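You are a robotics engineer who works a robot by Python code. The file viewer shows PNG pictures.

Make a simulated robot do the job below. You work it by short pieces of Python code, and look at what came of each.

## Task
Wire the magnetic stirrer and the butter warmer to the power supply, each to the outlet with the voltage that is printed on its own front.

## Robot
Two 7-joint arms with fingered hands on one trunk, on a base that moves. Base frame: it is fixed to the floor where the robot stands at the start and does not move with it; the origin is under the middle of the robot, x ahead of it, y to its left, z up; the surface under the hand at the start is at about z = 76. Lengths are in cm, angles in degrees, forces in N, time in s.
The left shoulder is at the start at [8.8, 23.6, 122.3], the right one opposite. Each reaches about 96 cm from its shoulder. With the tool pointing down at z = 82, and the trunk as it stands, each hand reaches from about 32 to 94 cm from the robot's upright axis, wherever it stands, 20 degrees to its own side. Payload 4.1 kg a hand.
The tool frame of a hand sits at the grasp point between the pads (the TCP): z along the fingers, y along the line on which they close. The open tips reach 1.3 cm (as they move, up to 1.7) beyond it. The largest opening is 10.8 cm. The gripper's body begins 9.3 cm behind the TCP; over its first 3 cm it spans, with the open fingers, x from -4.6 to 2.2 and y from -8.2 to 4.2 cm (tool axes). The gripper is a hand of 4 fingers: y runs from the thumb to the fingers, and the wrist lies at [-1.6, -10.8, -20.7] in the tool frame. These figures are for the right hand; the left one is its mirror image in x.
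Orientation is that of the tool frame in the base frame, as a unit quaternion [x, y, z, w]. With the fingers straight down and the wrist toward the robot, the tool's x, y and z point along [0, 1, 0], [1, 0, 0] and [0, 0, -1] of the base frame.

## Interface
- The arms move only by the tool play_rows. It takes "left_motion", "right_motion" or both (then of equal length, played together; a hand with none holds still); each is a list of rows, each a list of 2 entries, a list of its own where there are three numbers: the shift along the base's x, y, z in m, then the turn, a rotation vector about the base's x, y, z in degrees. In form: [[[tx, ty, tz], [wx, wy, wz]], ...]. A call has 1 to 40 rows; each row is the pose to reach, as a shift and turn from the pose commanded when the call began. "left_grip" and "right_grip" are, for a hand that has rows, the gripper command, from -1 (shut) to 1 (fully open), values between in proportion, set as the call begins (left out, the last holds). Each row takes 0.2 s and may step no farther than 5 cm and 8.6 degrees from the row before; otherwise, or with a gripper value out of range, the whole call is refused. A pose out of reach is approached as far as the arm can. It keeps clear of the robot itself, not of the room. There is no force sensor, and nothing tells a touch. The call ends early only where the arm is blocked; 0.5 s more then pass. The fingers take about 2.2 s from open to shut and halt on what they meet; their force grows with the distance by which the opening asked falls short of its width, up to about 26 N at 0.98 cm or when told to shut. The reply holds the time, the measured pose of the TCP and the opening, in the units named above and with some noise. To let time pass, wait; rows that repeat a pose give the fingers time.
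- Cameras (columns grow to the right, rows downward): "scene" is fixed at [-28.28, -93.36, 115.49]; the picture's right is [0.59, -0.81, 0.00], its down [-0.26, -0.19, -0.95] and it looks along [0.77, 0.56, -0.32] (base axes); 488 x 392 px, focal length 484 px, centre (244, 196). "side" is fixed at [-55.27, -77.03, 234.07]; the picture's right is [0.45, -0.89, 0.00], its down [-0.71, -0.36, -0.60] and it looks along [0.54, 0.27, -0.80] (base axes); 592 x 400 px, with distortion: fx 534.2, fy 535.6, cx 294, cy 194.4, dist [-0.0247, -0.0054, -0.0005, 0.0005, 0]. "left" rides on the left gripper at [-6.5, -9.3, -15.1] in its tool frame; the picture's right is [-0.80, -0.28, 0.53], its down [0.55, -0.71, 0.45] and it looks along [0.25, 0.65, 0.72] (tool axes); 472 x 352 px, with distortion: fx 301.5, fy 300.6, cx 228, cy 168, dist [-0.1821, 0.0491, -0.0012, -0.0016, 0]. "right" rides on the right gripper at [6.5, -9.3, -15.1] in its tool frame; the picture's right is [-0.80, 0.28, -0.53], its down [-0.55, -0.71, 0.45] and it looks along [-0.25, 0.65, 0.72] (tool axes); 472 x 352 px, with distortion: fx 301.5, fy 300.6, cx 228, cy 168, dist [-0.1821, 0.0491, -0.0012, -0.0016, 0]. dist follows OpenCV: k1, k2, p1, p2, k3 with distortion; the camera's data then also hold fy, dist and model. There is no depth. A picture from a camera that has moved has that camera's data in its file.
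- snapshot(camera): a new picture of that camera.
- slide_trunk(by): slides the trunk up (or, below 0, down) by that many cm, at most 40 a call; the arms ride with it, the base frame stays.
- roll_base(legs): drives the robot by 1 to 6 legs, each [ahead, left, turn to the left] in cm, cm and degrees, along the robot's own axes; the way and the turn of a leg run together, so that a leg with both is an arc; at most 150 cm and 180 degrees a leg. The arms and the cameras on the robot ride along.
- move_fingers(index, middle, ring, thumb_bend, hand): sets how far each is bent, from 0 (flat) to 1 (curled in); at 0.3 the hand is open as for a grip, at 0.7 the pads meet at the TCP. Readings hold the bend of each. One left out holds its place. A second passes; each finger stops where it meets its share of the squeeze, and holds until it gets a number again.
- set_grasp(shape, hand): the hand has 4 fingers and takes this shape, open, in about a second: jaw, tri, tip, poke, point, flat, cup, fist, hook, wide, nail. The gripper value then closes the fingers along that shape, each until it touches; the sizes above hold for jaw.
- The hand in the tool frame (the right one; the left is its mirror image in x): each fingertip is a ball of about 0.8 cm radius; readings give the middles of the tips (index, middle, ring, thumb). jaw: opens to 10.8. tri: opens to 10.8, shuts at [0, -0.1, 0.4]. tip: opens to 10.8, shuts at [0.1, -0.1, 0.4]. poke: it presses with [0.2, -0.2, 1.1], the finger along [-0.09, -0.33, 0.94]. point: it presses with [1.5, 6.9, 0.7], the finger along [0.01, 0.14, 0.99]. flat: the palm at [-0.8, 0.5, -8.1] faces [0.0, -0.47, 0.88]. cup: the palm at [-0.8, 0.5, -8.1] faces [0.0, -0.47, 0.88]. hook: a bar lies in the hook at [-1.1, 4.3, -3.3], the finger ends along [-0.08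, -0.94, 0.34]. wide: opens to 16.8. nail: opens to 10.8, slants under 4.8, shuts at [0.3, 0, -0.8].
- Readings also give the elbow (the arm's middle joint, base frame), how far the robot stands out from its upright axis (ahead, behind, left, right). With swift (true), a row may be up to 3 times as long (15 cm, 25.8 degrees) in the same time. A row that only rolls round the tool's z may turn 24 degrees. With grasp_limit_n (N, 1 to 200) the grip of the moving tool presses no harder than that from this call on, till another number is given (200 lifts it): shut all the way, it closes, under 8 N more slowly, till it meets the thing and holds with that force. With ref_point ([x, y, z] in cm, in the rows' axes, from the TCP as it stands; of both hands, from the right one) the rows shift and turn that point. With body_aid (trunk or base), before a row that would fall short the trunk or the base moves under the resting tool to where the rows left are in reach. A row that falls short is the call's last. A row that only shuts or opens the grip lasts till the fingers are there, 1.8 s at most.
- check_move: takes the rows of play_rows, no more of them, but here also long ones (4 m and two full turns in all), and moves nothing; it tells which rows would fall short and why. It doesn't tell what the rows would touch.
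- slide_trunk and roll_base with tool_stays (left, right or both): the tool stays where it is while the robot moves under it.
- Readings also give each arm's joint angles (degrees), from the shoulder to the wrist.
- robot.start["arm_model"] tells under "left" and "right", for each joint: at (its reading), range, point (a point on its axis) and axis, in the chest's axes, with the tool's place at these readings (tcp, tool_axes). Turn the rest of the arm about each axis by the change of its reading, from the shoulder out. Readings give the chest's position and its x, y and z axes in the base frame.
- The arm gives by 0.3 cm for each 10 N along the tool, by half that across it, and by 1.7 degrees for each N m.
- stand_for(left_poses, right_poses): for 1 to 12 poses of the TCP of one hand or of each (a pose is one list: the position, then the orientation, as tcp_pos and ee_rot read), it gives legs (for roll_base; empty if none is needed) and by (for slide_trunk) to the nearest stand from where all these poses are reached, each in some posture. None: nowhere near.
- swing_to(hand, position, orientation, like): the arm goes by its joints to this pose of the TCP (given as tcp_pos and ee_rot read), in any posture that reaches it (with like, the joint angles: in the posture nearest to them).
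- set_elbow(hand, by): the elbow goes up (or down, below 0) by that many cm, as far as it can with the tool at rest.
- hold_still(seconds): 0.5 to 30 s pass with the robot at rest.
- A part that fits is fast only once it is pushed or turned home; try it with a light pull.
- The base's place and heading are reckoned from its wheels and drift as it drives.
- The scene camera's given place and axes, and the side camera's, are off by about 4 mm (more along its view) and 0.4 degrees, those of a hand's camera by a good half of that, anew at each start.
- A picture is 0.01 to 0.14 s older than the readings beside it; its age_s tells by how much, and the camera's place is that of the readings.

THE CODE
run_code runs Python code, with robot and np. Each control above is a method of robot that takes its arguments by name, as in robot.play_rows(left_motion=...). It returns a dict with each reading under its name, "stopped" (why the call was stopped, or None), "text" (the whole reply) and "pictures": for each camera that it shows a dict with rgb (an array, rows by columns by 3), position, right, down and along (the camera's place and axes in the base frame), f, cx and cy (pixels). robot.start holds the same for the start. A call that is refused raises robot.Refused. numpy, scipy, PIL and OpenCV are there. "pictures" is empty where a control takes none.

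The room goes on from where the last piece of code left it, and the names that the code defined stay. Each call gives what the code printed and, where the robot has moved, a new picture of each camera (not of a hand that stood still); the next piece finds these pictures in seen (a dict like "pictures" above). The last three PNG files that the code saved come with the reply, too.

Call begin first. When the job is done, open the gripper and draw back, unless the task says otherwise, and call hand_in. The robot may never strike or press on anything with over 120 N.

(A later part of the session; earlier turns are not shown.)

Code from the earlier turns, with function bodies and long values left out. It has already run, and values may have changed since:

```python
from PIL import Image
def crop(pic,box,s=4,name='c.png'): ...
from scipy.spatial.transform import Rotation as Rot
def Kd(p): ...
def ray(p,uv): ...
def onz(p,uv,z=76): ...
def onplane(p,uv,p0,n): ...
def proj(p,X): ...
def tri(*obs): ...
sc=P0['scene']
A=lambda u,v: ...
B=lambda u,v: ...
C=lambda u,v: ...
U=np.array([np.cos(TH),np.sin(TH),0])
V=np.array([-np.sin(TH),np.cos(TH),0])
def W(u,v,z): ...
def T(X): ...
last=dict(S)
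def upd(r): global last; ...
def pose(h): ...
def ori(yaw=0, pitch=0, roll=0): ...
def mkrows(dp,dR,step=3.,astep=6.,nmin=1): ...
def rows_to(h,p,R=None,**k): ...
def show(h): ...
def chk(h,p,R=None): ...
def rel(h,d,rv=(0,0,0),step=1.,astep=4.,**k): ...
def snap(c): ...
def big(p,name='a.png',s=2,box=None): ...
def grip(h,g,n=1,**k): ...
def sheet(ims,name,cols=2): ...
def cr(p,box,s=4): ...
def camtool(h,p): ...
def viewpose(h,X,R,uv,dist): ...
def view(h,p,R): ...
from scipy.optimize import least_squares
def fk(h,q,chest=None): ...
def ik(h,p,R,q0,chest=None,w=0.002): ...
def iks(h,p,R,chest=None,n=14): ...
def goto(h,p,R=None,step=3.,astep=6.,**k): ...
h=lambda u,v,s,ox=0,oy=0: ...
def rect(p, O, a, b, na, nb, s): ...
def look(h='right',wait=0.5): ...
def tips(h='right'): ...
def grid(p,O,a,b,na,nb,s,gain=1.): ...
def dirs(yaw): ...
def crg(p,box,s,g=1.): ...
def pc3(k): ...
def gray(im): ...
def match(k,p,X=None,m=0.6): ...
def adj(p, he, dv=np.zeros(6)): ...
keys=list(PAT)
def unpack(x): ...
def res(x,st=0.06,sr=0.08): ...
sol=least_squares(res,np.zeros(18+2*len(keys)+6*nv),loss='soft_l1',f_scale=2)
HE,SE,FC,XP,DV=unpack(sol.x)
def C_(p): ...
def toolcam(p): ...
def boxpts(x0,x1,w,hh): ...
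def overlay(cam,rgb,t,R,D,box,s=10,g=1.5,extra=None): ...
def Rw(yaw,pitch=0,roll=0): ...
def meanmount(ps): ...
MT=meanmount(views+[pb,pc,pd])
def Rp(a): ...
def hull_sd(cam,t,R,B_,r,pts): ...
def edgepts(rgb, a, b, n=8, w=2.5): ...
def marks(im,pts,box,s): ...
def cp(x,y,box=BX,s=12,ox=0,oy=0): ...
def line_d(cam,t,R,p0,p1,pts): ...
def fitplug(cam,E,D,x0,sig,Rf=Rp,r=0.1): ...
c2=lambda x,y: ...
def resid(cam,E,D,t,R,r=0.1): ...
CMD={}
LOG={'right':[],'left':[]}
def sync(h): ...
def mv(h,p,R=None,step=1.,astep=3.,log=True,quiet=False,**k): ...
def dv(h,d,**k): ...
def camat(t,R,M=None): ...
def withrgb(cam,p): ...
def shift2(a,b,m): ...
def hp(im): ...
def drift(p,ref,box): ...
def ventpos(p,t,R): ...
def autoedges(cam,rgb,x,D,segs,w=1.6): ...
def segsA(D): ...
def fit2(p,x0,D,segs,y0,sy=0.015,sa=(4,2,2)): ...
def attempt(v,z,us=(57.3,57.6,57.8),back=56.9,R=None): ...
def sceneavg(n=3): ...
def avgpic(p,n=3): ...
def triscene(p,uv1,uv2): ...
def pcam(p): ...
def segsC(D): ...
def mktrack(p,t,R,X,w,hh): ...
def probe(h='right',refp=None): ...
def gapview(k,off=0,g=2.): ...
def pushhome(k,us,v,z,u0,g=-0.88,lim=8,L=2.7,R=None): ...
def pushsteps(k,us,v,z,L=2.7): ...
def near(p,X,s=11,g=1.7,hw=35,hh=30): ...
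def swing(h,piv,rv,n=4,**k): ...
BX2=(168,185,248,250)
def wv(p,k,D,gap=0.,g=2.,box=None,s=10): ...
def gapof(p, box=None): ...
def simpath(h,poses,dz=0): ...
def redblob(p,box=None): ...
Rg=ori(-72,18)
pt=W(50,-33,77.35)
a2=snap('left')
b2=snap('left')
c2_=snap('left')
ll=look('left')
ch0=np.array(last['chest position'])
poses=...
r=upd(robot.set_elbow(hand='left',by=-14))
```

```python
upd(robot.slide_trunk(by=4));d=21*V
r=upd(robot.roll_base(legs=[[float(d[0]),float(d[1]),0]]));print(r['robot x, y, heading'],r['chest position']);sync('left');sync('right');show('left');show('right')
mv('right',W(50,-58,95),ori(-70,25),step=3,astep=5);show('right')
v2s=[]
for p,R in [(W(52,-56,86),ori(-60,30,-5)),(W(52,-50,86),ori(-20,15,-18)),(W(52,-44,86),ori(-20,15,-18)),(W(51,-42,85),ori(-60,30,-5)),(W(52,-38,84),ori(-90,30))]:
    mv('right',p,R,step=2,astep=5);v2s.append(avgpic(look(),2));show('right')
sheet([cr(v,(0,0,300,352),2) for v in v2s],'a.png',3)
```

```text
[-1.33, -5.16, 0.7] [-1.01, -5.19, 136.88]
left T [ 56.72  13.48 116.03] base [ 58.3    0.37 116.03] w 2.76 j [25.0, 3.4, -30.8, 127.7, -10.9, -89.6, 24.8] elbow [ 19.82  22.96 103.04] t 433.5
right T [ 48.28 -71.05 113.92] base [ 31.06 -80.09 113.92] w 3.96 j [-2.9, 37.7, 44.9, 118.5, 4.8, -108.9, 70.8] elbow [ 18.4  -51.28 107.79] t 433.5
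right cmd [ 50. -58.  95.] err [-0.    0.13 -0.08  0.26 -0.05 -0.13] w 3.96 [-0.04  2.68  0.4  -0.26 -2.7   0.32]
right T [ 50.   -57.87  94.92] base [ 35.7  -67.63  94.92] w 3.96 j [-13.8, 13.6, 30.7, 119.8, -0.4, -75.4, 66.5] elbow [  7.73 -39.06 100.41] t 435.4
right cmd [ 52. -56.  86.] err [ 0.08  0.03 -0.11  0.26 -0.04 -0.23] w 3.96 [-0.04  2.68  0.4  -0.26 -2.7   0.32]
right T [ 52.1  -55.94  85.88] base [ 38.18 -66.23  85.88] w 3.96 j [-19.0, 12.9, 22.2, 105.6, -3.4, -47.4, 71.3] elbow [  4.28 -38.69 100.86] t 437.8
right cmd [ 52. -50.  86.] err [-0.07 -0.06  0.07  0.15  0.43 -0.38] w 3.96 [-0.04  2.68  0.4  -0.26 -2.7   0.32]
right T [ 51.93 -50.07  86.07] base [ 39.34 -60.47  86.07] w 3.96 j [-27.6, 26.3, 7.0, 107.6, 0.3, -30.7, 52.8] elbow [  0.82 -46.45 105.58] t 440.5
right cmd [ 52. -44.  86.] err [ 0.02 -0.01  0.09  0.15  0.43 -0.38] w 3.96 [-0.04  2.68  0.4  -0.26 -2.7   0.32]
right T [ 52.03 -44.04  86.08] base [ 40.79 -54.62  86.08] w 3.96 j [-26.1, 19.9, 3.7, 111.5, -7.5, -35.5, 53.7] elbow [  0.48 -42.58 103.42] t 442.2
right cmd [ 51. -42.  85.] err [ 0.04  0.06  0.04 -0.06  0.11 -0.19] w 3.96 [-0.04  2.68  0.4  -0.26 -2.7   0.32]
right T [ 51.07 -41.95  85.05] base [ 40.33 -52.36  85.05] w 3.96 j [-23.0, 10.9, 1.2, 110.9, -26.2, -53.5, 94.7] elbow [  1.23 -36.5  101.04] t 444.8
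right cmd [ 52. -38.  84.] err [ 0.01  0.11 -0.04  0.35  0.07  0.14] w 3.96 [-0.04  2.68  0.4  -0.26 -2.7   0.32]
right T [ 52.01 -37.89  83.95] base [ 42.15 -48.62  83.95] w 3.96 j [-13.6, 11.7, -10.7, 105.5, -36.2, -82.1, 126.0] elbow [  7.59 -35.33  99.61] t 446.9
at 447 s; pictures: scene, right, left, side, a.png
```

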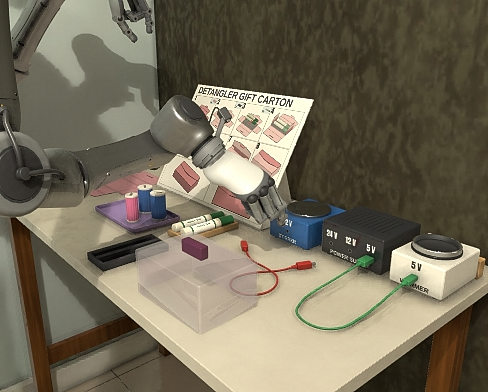

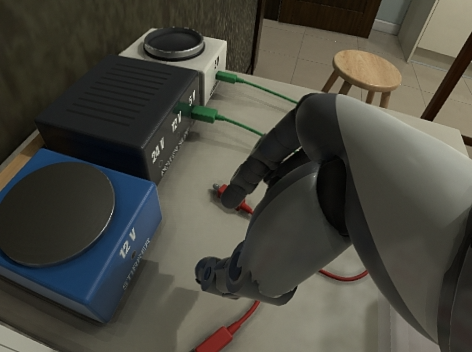

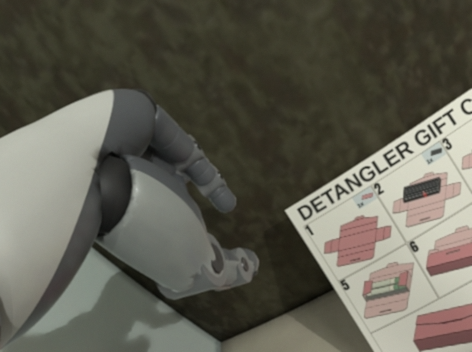

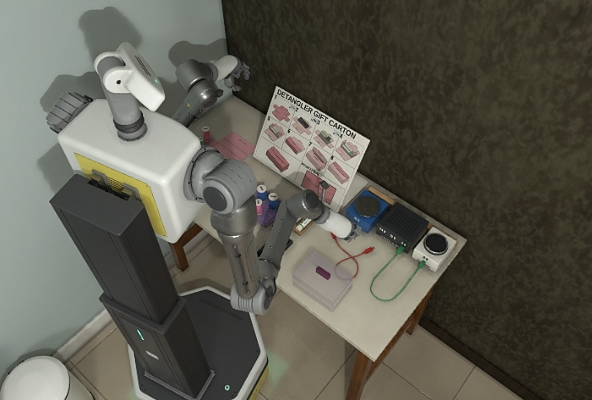

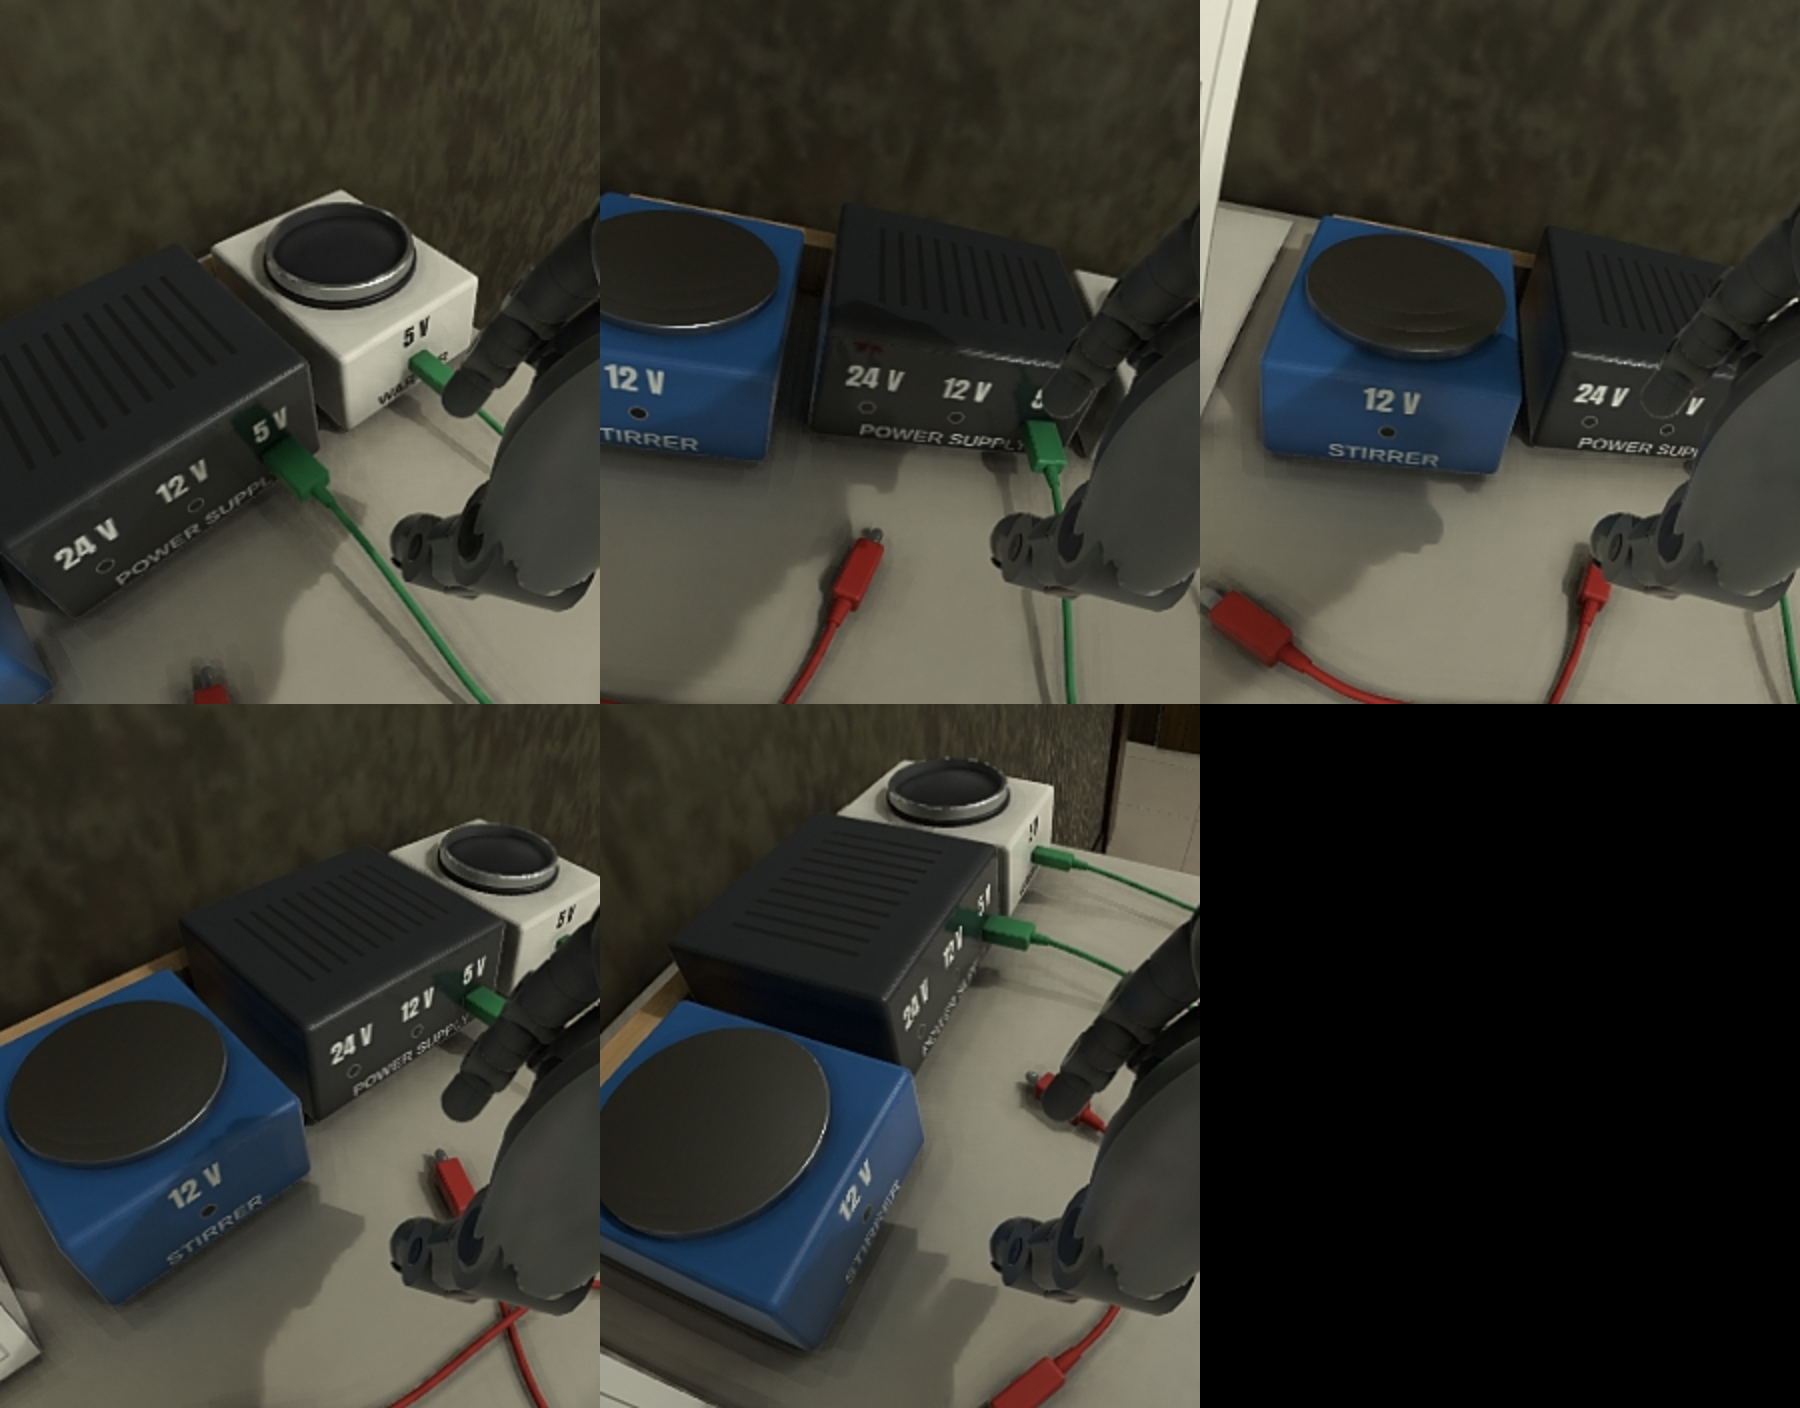

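```python
cams2=[pcam(p) for p in v2s]
piv=W(60,-48,0)
def G(X,g): return piv+Rot.from_euler('z',g[3],degrees=True).apply(X-piv)+W(*g[:3])
g=np.zeros(4)
for it,m in enumerate((2.0,0.6)):
    OB2=[]
    for i,p in enumerate(cams2):
        s=''
        for k in keys:
            if k in('sA','sC','t5','war','mer') or (it==0 and k[0]=='s' and k not in('st12','sup','sti')): continue
            r_=match(k,p,X=G(XP[k],g),m=m)
            if r_ and r_[1]>0.8: OB2.append((i,k,r_[0]));s+=' %s(%.2f,%.2f|%.2f)'%(k,*r_[2],r_[1])
        print(i,s)
    def f(x): return np.r_[np.concatenate([(proj(cams2[i],G(XP[k],x))[0]-uv)/.5 for i,k,uv in OB2]),x[2]/.1]
    s=least_squares(f,g,loss='soft_l1');g=s.x;print(g,np.sqrt(np.mean(s.fun**2)))
# joint fit with the old views
def res2(x):
    x1=x[:len(sol.x)];g=x[len(sol.x):len(sol.x)+4];dv2=x[len(sol.x)+4:].reshape(-1,6);he,se,fc,X,dv=unpack(x1)
    r=[res(x1)]
    for i,c in enumerate(cams2):
        o=[(k,uv) for j,k,uv in OB2 if j==i]
        if o: r.append(((proj(adj(c,he-HE,dv2[i]),np.array([G(X[k],g) for k,_ in o]))-np.array([uv for _,uv in o]))/.2).ravel())
    return np.concatenate(r+[(dv2[:,:3]/.05).ravel(),(dv2[:,3:]/.07).ravel(),[g[2]/.05]])
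s2=least_squares(res2,np.r_[sol.x,g,np.zeros(6*len(cams2))],loss='soft_l1',f_scale=2,max_nfev=25)
he2,se2,fc2,X2,_=unpack(s2.x[:len(sol.x)]);g=s2.x[len(sol.x):len(sol.x)+4];print('he',he2,'faces',fc2,'g',g,np.sqrt(np.mean(s2.fun**2)))
XO=X2;XP={k:G(X2[k],g) for k in keys};SC0=adj(sc,se2)
SC=dict(SC0);SC['position']=G(SC0['position'],g)
for k in('right','down','along'): SC[k]=Rot.from_euler('z',g[3],degrees=True).apply(SC0[k])
for k in ['s24','s12','sA','sC','sst']: print(k,T(XO[k]),T(XP[k]))
```

```text
0  t24(-0.23,-0.15|0.99) t12(-0.27,-0.17|0.97) pow(-0.25,-0.18|0.97) w5(-0.45,-0.23|0.96)
1  t24(-0.28,-0.05|0.98) t12(-0.30,-0.07|0.96) pow(-0.30,-0.06|0.93) rer(-0.29,-0.04|0.93)
2  t24(-0.27,0.03|0.98) pow(-0.27,0.01|0.94) st12(-0.28,0.06|0.99) sti(-0.29,0.07|0.96) rer(-0.28,0.06|0.93)
3  t24(-0.35,-0.03|0.96) t12(-0.36,-0.05|0.94) pow(-0.35,-0.05|0.89) w5(-0.53,-0.13|0.90) st12(-0.35,0.01|0.99) sti(-0.38,0.01|0.96) rer(-0.35,0.03|0.96)
4  t24(-0.47,-0.09|0.90) t12(-0.52,-0.13|0.84) st12(-0.43,-0.06|0.98) sti(-0.45,-0.09|0.91)
[ 0.09  0.29 -0.06  0.21] 0.9736248405185488
0  t24(0.05,-0.09|0.99) t12(0.04,-0.10|0.97) s24(0.04,-0.08|0.92) s12(0.05,-0.08|0.87) pow(0.05,-0.10|0.97) w5(-0.00,-0.08|0.96)
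1  t24(0.03,-0.03|0.98) t12(0.03,-0.04|0.95) s24(0.03,-0.03|0.85) s12(0.04,-0.02|0.92) pow(0.02,-0.02|0.93) sst(-0.02,-0.04|0.98) rer(-0.02,-0.03|0.94)
2  t24(0.07,0.04|0.98) s24(0.07,0.05|0.90) s12(0.09,0.04|0.82) pow(0.08,0.05|0.94) st12(0.01,0.05|0.99) sst(0.01,0.05|0.94) sti(-0.00,0.06|0.96) rer(0.02,0.07|0.92)
3  t24(0.02,0.02|0.96) t12(0.04,0.02|0.94) s24(0.03,0.02|0.85) pow(0.03,0.02|0.89) w5(0.04,-0.00|0.90) st12(-0.06,0.02|0.99) sst(-0.05,0.05|0.97) sti(-0.08,0.02|0.96) rer(-0.04,0.06|0.95)
4  t24(-0.03,0.01|0.90) t12(-0.02,-0.00|0.84) st12(-0.10,-0.01|0.98) sti(-0.13,-0.02|0.91)
[ 0.09  0.29 -0.05  0.22] 0.93375382990175
he [-0.04 -0.05 -0.19 -0.01  0.11 -0.03] faces [[ 0.   -0.29]
 [ 0.06 -0.45]
 [-0.02 -0.16]] g [0.04 0.28 0.01 0.27] 0.4039497893465639
s24 [ 60.57 -46.01  78.75] [ 60.61 -45.73  78.75]
s12 [ 60.55 -50.31  78.75] [ 60.61 -50.03  78.76]
sA [ 60.53 -54.61  78.76] [ 60.6  -54.33  78.77]
sC [ 60.48 -63.31  78.75] [ 60.6  -63.03  78.76]
sst [ 58.62 -36.61  78.72] [ 58.61 -36.34  78.73]
at 447 s; pictures: none, as the robot has not moved
```

```python
grip('right',-0.45,n=3)
mv('right',W(50.2,-33,85),ori(-28,20),step=2,astep=5);r1=avgpic(look(),2)
mv('right',W(50.2,-33,81),step=1.5);r2=avgpic(look(),2);show('right')
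f,l=dirs(62)
sheet([grid(pcam(p),W(50.4,-32.8,77.2),-l,-f,3,3.5,80,1.5) for p in (v2s[2],v2s[4],r1,r2)],'a.png',4)
```

```text
right w 2.81 [[-0.04, 2.25, 0.46], [-0.94, -0.5, -5.09], [-2.66, -0.82, -5.98], [-0.1, -2.3, 0.3]] [0.58, 0.93, 0.95, 0.6]
right cmd [ 50.2 -33.   85. ] err [ 0.04 -0.    0.02  0.1   0.22  0.11] w 2.81 [-0.04  2.25  0.46 -0.12 -2.37  0.32]
right cmd [ 50.2 -33.   81. ] err [ 0.06  0.1  -0.02  0.14  0.39  0.04] w 2.81 [-0.04  2.25  0.46 -0.12 -2.37  0.32]
right T [ 50.25 -32.9   81.01] base [ 41.56 -43.36  81.01] w 2.81 j [-19.4, 39.2, -25.0, 110.6, -11.3, -49.6, 93.6] elbow [  7.92 -51.58 107.52] t 453.2
at 453 s; pictures: scene, right, side, a.png
```

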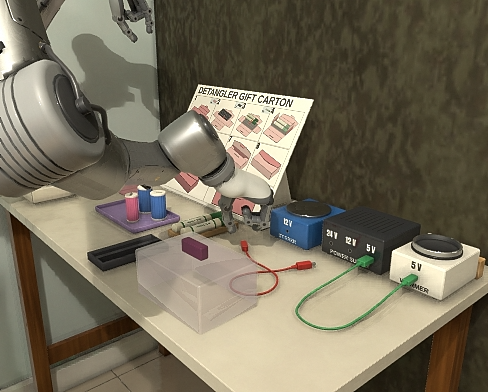

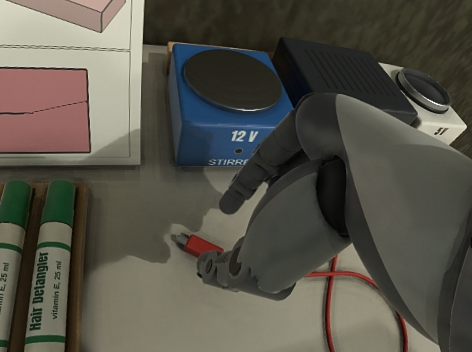

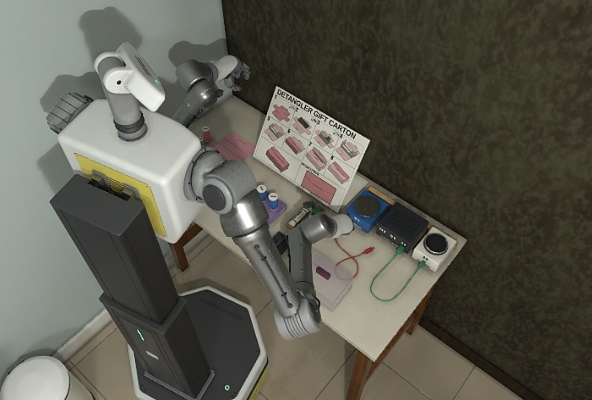

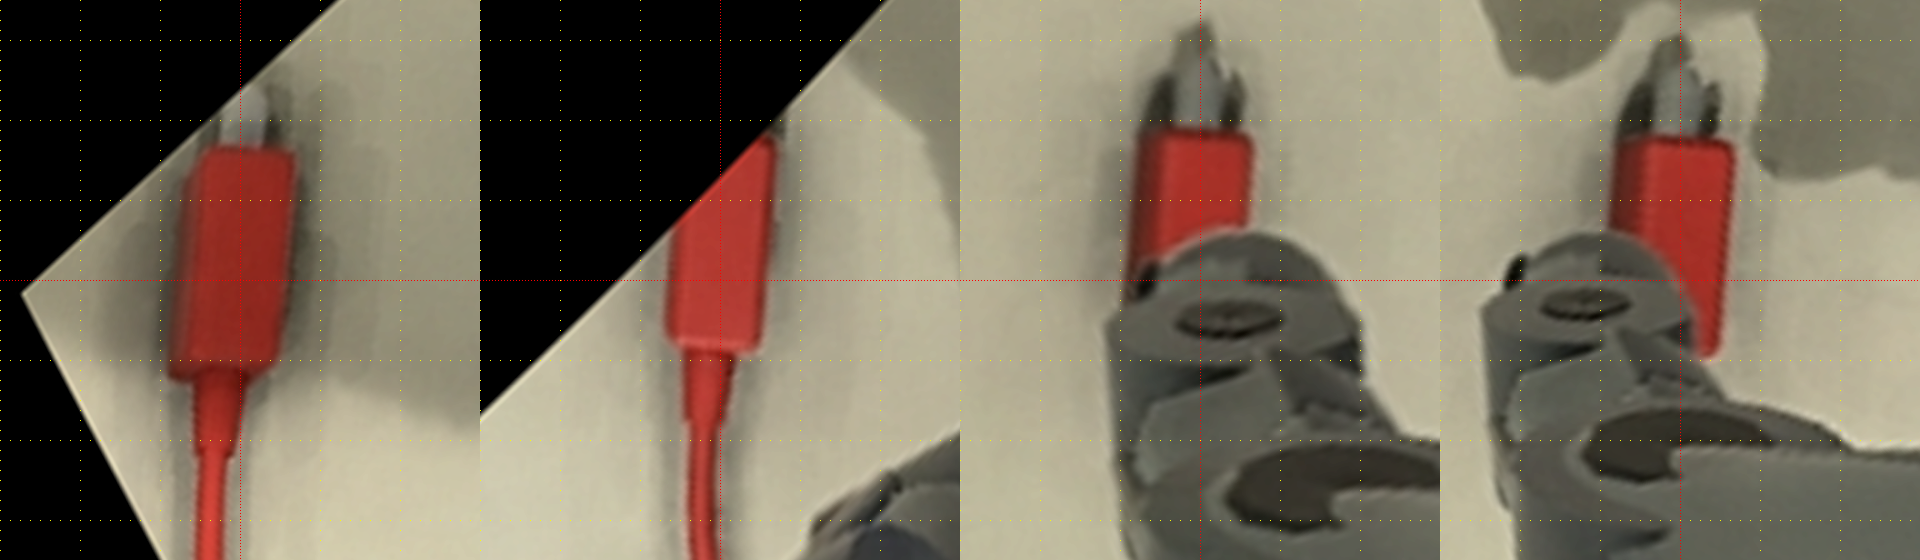

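```python
Rg=ori(-32.2,20);pt=W(50.4,-32.78,76.85)-Rg.apply([0,-.05,.38])-W(.04,.04,0)
mv('right',pt+W(0,0,1.2),Rg,step=.8)
for dz in (.45,.2):
    mv('right',pt+W(0,0,dz),step=.3,log=False)
r3=avgpic(look(),2);mv('right',pt+W(0,0,0),step=.3,log=False)
grip('right',-1,n=4,grasp_limit_n=6);r4=look()
grip('right',-1,n=3,grasp_limit_n=16)
mv('right',pt+W(0,0,3),step=.8);r5=avgpic(look())
sheet([crg(p,BX2,8,1.7) for p in (r3,r4,r5)],'a.png',3)
```

```text
right cmd [ 50.33 -32.96  78.41] err [0.02 0.03 0.07 0.07 0.39 0.27] w 2.81 [-0.04  2.25  0.46 -0.12 -2.37  0.32]
right cmd [ 50.33 -32.96  77.66] err [ 0.08  0.07 -0.04  0.06  0.25  0.14] w 2.81 [-0.04  2.25  0.46 -0.12 -2.37  0.32]
right cmd [ 50.33 -32.96  77.41] err [ 0.03 -0.01  0.05  0.06  0.25  0.14] w 2.81 [-0.04  2.25  0.46 -0.12 -2.37  0.32]
right cmd [ 50.33 -32.96  77.21] err [ 0.04 -0.01  0.23  0.06  0.25  0.14] w 2.86 [-0.04  2.25  0.46 -0.12 -2.37  0.32]
right w 0.48 [[0.17, 0.83, 0.53], [-0.9, -0.31, -6.2], [-2.74, -0.61, -7.06], [0.04, -1.38, 0.41]] [0.68, 1.0, 1.0, 0.67]
right w 0.43 [[0.36, 0.93, 0.49], [-0.93, -0.25, -6.34], [-2.64, -0.47, -7.09], [0.02, -1.3, 0.32]] [0.68, 1.0, 1.0, 0.67]
right cmd [ 50.33 -32.96  80.21] err [-0.01  0.04  0.1   0.09  0.43  0.02] w 0.46 [ 0.06  0.88  0.46 -0.04 -1.35  0.31]
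at 462 s; pictures: scene, right, side, a.png
```

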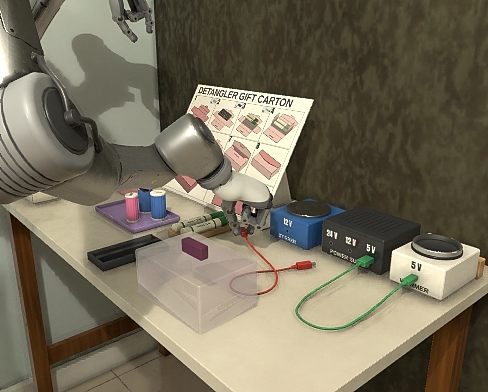

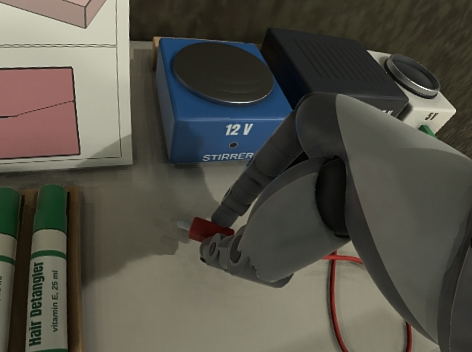

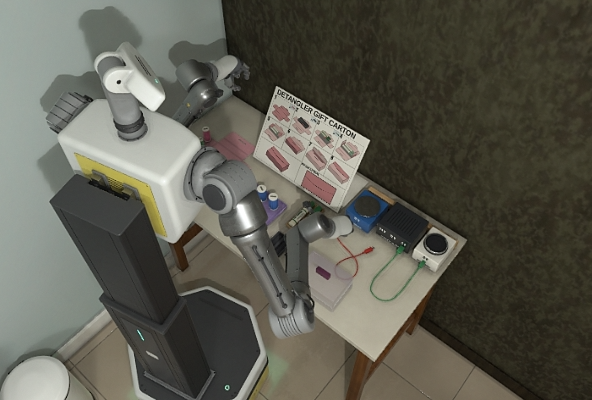

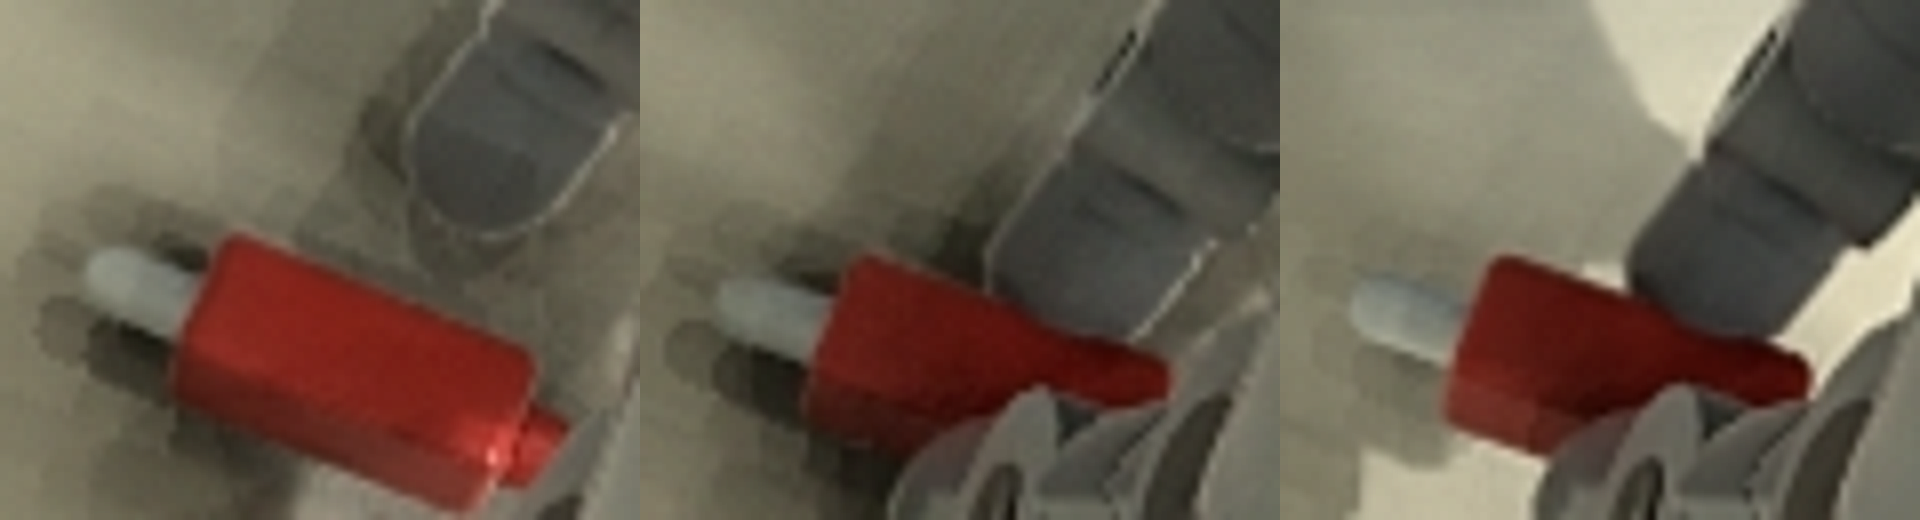

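```python
mv('right',W(51,-38,84),ori(-50,20),step=1,astep=3)
mv('right',W(53,-47,83.5),ori(-80,20),step=1,astep=3);show('right')
LOG['right'].clear()
mv('right',W(54.5,-50,81.5),ori(-92,20),step=1,astep=3);mv('right',W(55,-50,79.5),step=.8);show('right')
r6=avgpic(look());avg=sceneavg()
sheet([crg(r5,BX2,10,1.7),crg(r6,BX2,10,1.7),Image.fromarray(avg).crop((230,200,400,340)).resize((800,650),Image.BICUBIC)],'a.png',2)
```

```text
right cmd [ 51. -38.  84.] err [ 0.01 -0.05  0.07  0.26  0.1   0.07] w 0.46 [ 0.06  0.88  0.46 -0.04 -1.35  0.31]
right cmd [ 53.  -47.   83.5] err [-0.01  0.06  0.    0.08 -0.04 -0.02] w 0.46 [ 0.06  0.88  0.46 -0.04 -1.35  0.31]
right T [ 52.99 -46.94  83.5 ] base [ 41.07 -57.66  83.5 ] w 0.46 j [-14.3, 25.8, -6.8, 105.2, -17.3, -79.5, 113.5] elbow [  9.53 -44.35 102.84] t 466.5
right cmd [ 54.5 -50.   81.5] err [-0.01 -0.01 -0.07 -0.01  0.01 -0.18] w 0.46 [ 0.06  0.88  0.46  0.01 -1.39  0.44]
right cmd [ 55.  -50.   79.5] err [-0.03 -0.11 -0.04 -0.02  0.12 -0.18] w 0.46 [ 0.06  0.88  0.46  0.01 -1.39  0.44]
right T [ 54.97 -50.11  79.46] base [ 42.29 -61.19  79.46] w 0.46 j [-8.1, 23.0, -4.0, 92.2, -19.2, -80.1, 121.1] elbow [ 13.36 -41.83 101.39] t 469.0
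at 470 s; pictures: scene, right, side, a.png
```

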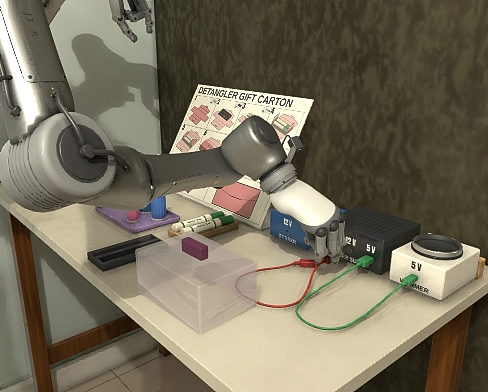

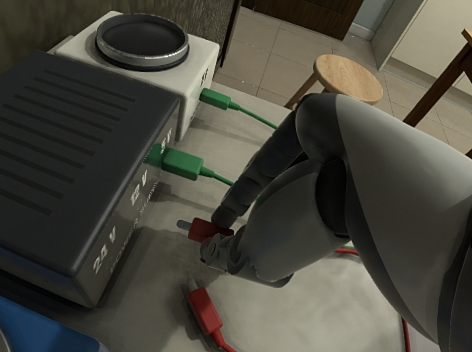

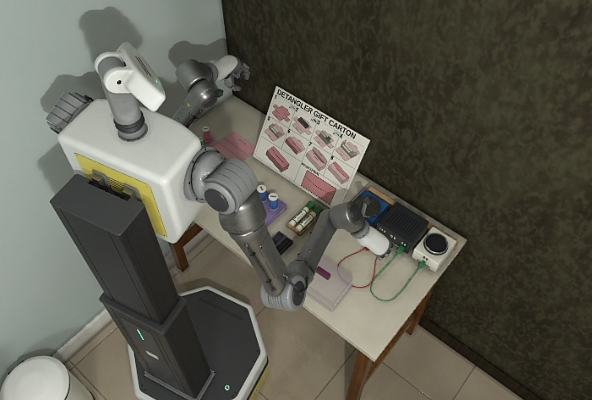

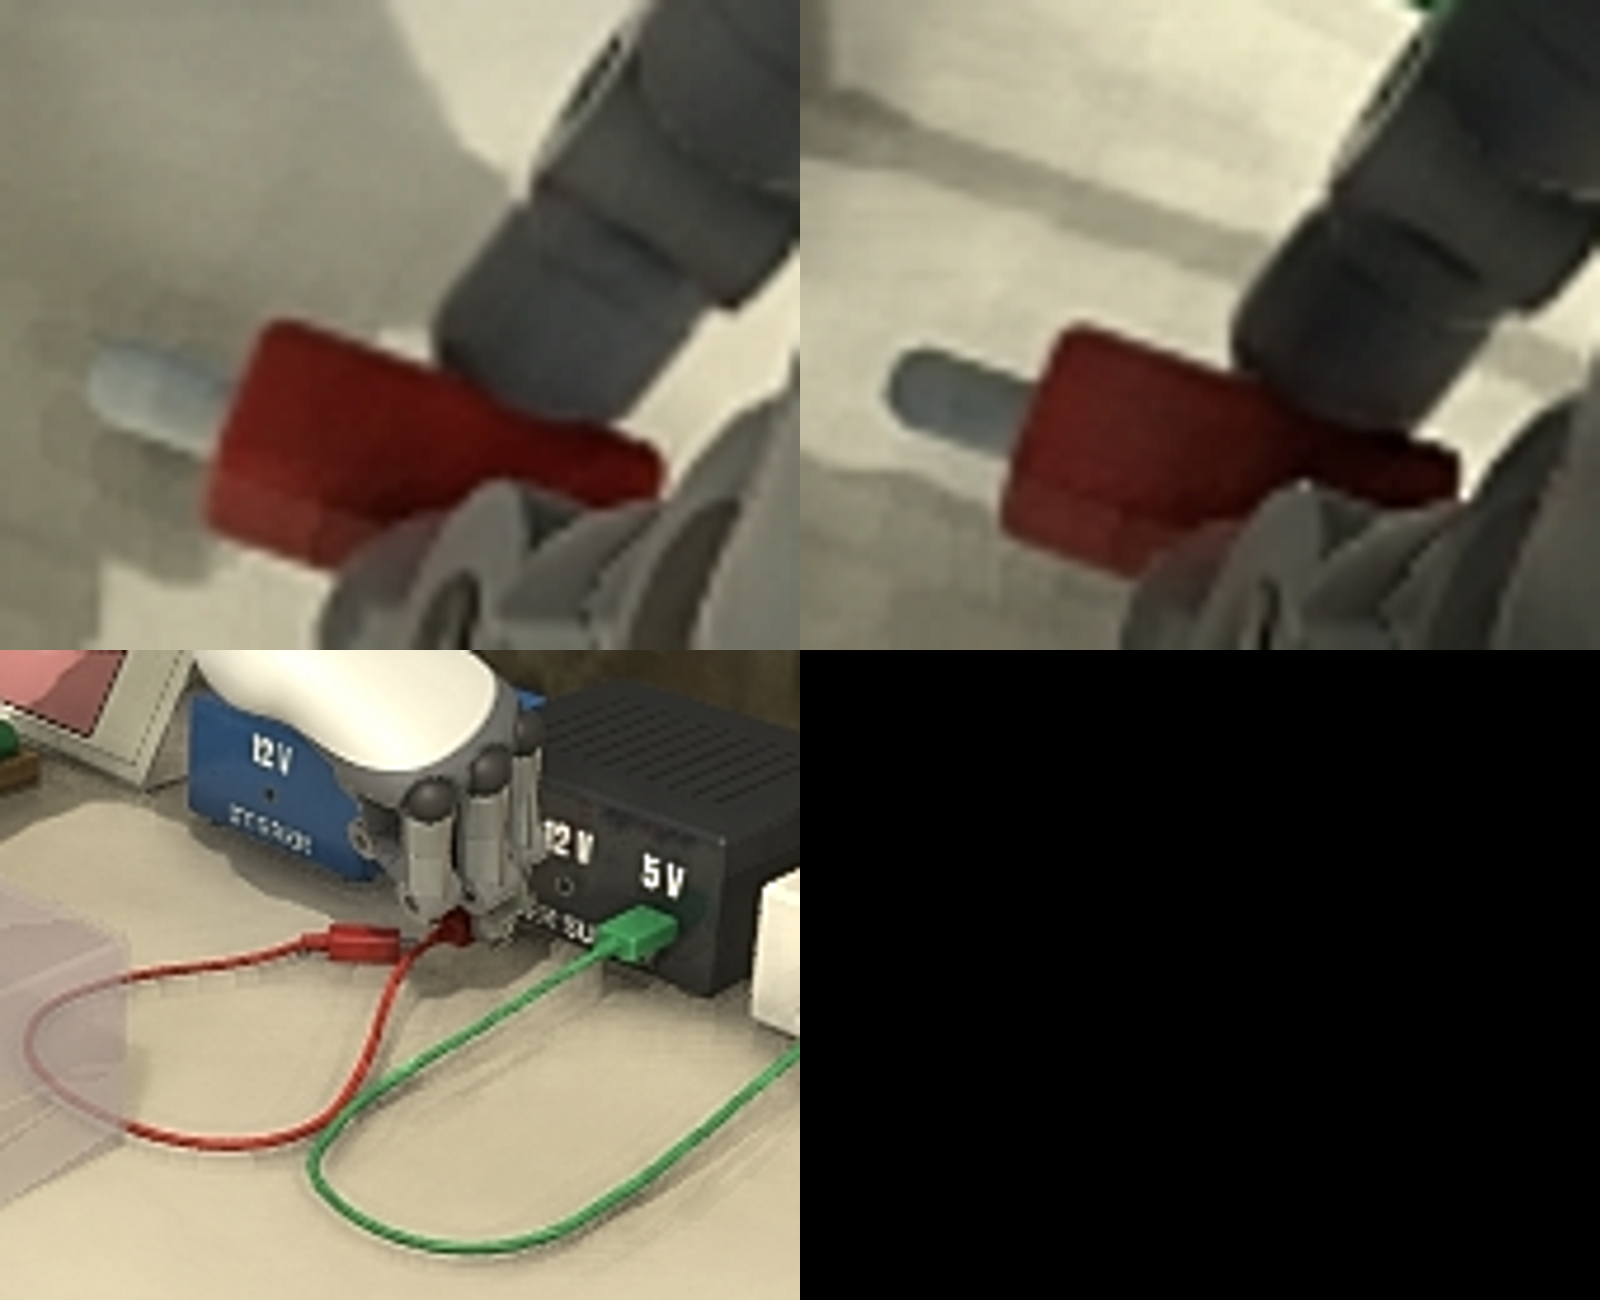

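```python
DR=dict(L=2.7,w=1.15,h=1.15,nl=0.95,nw=0.55,nh=0.55)
def residR(cam,E,D,t,R):
    o=[]
    for kind,pts in E:
        if kind=='body': o.append(hull_sd(cam,t,R,boxpts(-D['L']+.1,-.1,D['w']-.2,D['h']-.2),.1,pts)/0.25)
        elif kind=='nose':
            r=D['nw']/2;P=t+R.apply(np.array([[-.3,0,0],[D['nl']-r,0,0]]));a,b=proj(cam,P)
            n=np.cross(P[1]-cam['position'],cam['right']);n/=np.linalg.norm(n);rp=np.linalg.norm(proj(cam,P[1]+n*r)[0]-b)
            s_=np.clip((pts-a)@(b-a)/((b-a)@(b-a)),0,1);o.append((np.linalg.norm(pts-a-s_[:,None]*(b-a),axis=1)-rp)/.3)
        elif kind=='bodyedge': o.append(line_d(cam,t,R,[0,D['w']/2-.03,D['h']/2-.03],[-2,D['w']/2-.03,D['h']/2-.03],pts)/0.6)
    o=np.concatenate(o);return np.sign(o)*np.sqrt(2*(np.sqrt(1+o**2)-1))
def segsR(D,full=False):
    w=D['w']/2-.04;r=D['nw']/2
    s=[('body',[-.2,-w,w],[-.85,-w,w],6),('body',[-2.25,-w,w],[-2.5,-w,w],3),('body',[-.15,w,-w],[-.7,w,-w],6),('body',[-.03,-.4,w],[-.03,-.22,w],2),('body',[-.03,w,.3],[-.03,w,-.35],4),('body',[-.03,-.1,w],[-.03,.4,w],4),
    ('nose',[.2,-r*.85,r*.5],[.65,-r*.85,r*.5],5),('nose',[.2,r*.85,-r*.5],[.65,r*.85,-r*.5],5),('nose',[D['nl'],-.06,.03],[D['nl'],.06,-.03],3),('bodyedge',[-.15,w,w],[-.6,w,w],4),('body',[-D['L']+.03,-.42,w],[-D['L']+.03,-.25,w],2)]
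    if full: s+=[('body',[-1,-w,w],[-2.1,-w,w],6),('body',[-1,w,-w],[-2.5,w,-w],8),('bodyedge',[-.8,w,w],[-2.4,w,w],6)]
    return s
def fitR(p,x0,D,y0,sy=.015,sa=(5,3,3),full=False,box=BX2):
    x=np.array(x0,float)
    for w_ in (2.6,1.5,1.5):
        E=autoedges(MT,p['rgb'],x,D,segsR(D,full),w=w_)
        s=least_squares(lambda x:np.r_[residR(MT,E,D,x[:3],Rp(x[3:])),((x[:3]+Rp(x[3:]).apply([-1.75,0,0]))[1]-y0)/sy,(x[3:]-x0[3:])/sa],x);x=s.x
    tip=x[:3]+Rp(x[3:]).apply([D['nl'],0,0]);sg=np.sqrt(np.diag(np.linalg.inv(s.jac.T@s.jac)))
    print('plug',x,'+-',sg,'tip',tip,'rms',np.sqrt(np.mean(s.fun**2)));return x,tip,marks(overlay(MT,p['rgb'],x[:3],Rp(x[3:]),D,box,11,1.7),np.vstack([e[1] for e in E]),box,11)
R20=ori(-90,20);x0=np.r_[R20.inv().apply(W(1.9,0.05,-.8)),0,-20,0];print(x0)
xa,_,o1=fitR(r3,x0,DR,-0.05,sa=(3,.5,.5),full=True);print('on table, shoulder rel. TCP (world)',T(R20.apply(xa[:3])))
x0=np.r_[R20.inv().apply(W(1.9,0.33,-.8)),3,-20,0]
xR,tipR,o2=fitR(r6,x0,DR,-0.22);print('held',T(R20.apply(xR[:3])),T(R20.apply(tipR)),'axis',T(R20.apply(Rp(xR[3:]).apply([1,0,0])))*57.3)
t,R=CMD['right'][0]+W(-.02,-.06,-.04),Rot.from_rotvec(W(0,.1,-.15),degrees=True)*CMD['right'][1]
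c=proj(SC,t)[0].round().astype(int)
sheet([o1,o2,overlay(SC,avg,t+R.apply(xR[:3]),R*Rp(xR[3:]),DR,(c[0]-16,c[1]-13,c[0]+24,c[1]+17),22,1.8,extra=np.array([XP['s12']]))],'a.png')
```

```text
[  1.51  -0.05   1.4    0.   -20.     0.  ]
plug [  1.56  -0.02   1.51  -0.89 -20.05  -0.97] +- [0.01 0.02 0.03 0.33 0.45 0.42] tip [ 2.45 -0.01  1.84] rms 1.006804610293328
on table, shoulder rel. TCP (world) [ 1.98  0.02 -0.89]
plug [  1.56  -0.29   1.49   2.19 -21.03  -2.42] +- [0.01 0.02 0.04 0.56 0.88 1.  ] tip [ 2.45 -0.33  1.84] rms 0.634691551661854
held [ 1.98  0.29 -0.87] [ 2.93  0.33 -0.89] axis [57.25  2.04 -1.04]
at 470 s; pictures: a.png
```

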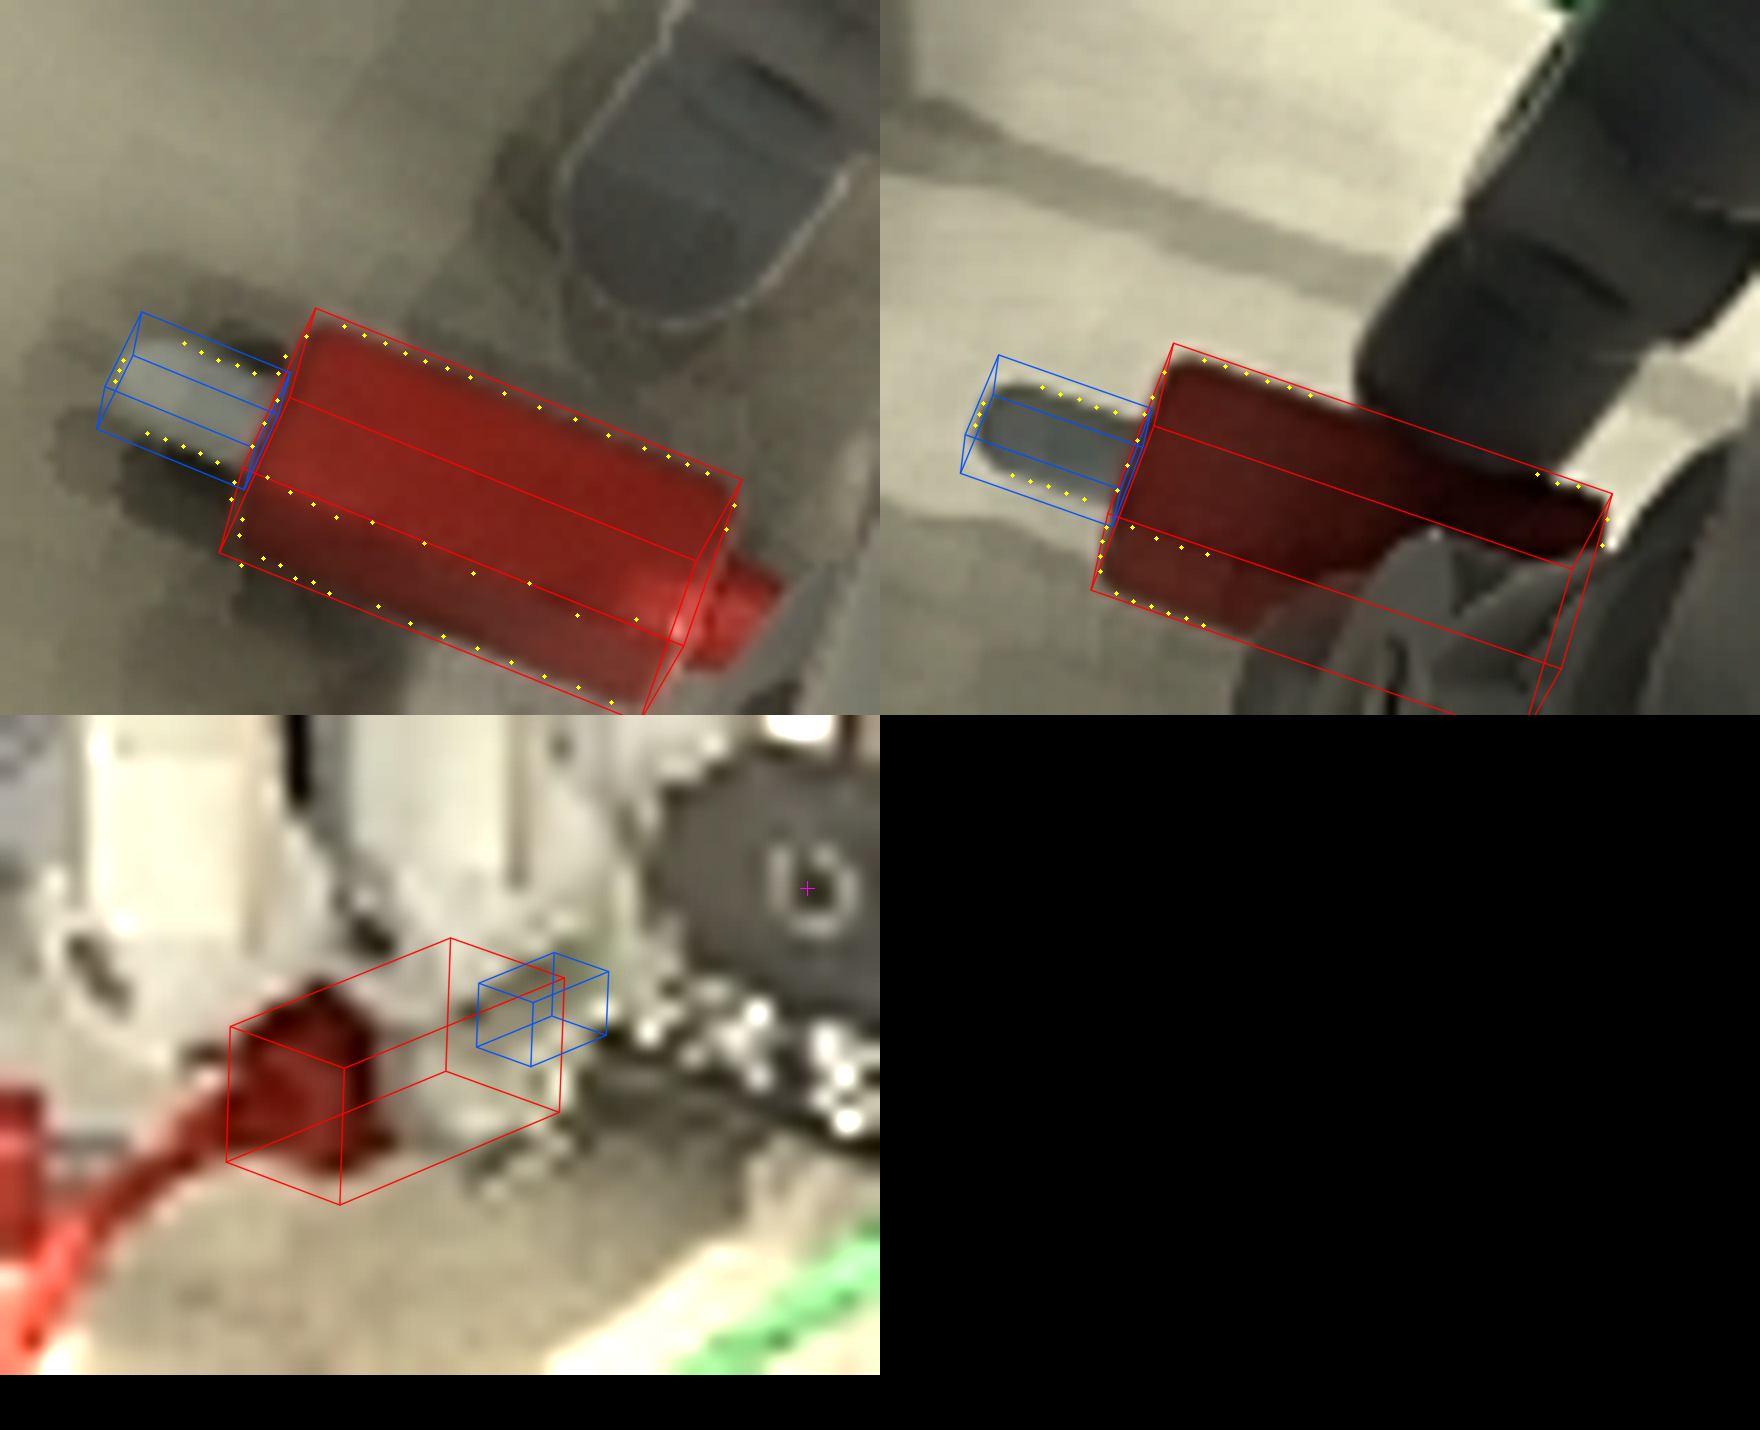

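```python
LOG['right'].clear()
for u in (56,56.7,57.25): mv('right',W(u,-50.25,79.57),ori(-91.9,21),step=.5)
r7=avgpic(look());avg=sceneavg();e=np.mean(LOG['right'],0);print(e)
t,R=CMD['right'][0]+W(*e[:3]),Rot.from_rotvec(W(*e[3:]),degrees=True)*CMD['right'][1]
xR,tipR,o2=fitR(r7,xR,DR,-0.26);print('tip',T(t+R.apply(tipR)),'socket',T(XP['s12']))
cam=withrgb(camat(t,R),r7)
for k in('t24','t12','s24'):
    X=XP[k];print(k,proj(cam,X))
c=proj(SC,t)[0].round().astype(int)
sheet([overlay(cam,r7['rgb'],t+R.apply(xR[:3]),R*Rp(xR[3:]),DR,(135,185,235,300),8,2.2,extra=np.array([XP['s12'],XP['s24'],XP['t12']])),crg(r7,(135,185,235,300),8,2.5),overlay(SC,avg,t+R.apply(xR[:3]),R*Rp(xR[3:]),DR,(c[0]-16,c[1]-13,c[0]+24,c[1]+17),20,1.8,extra=np.array([XP['s12']]))],'a.png',3)
```

```text
right cmd [ 56.   -50.25  79.57] err [ 0.03 -0.   -0.16 -0.04  0.3  -0.18] w 0.46 [ 0.06  0.88  0.46  0.01 -1.39  0.44]
right cmd [ 56.7  -50.25  79.57] err [-0.04 -0.03 -0.06 -0.04  0.3  -0.18] w 0.46 [ 0.06  0.88  0.46  0.01 -1.39  0.44]
right cmd [ 57.25 -50.25  79.57] err [ 0.2   0.04 -0.02 -0.04  0.3  -0.18] w 0.46 [ 0.06  0.88  0.46  0.01 -1.39  0.44]
[ 0.06 -0.   -0.08 -0.04  0.3  -0.18]
plug [  1.58  -0.33   1.43   2.01 -21.13  -3.93] +- [0.01 0.02 0.04 0.55 0.86 0.93] tip [ 2.47 -0.36  1.77] rms 0.580787200866532
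tip [ 60.26 -50.    78.71] socket [ 60.61 -50.03  78.76]
t24 [[144.83 270.13]]
t12 [[173.97 204.69]]
s24 [[144.99 280.92]]
at 473 s; pictures: scene, right, side
```

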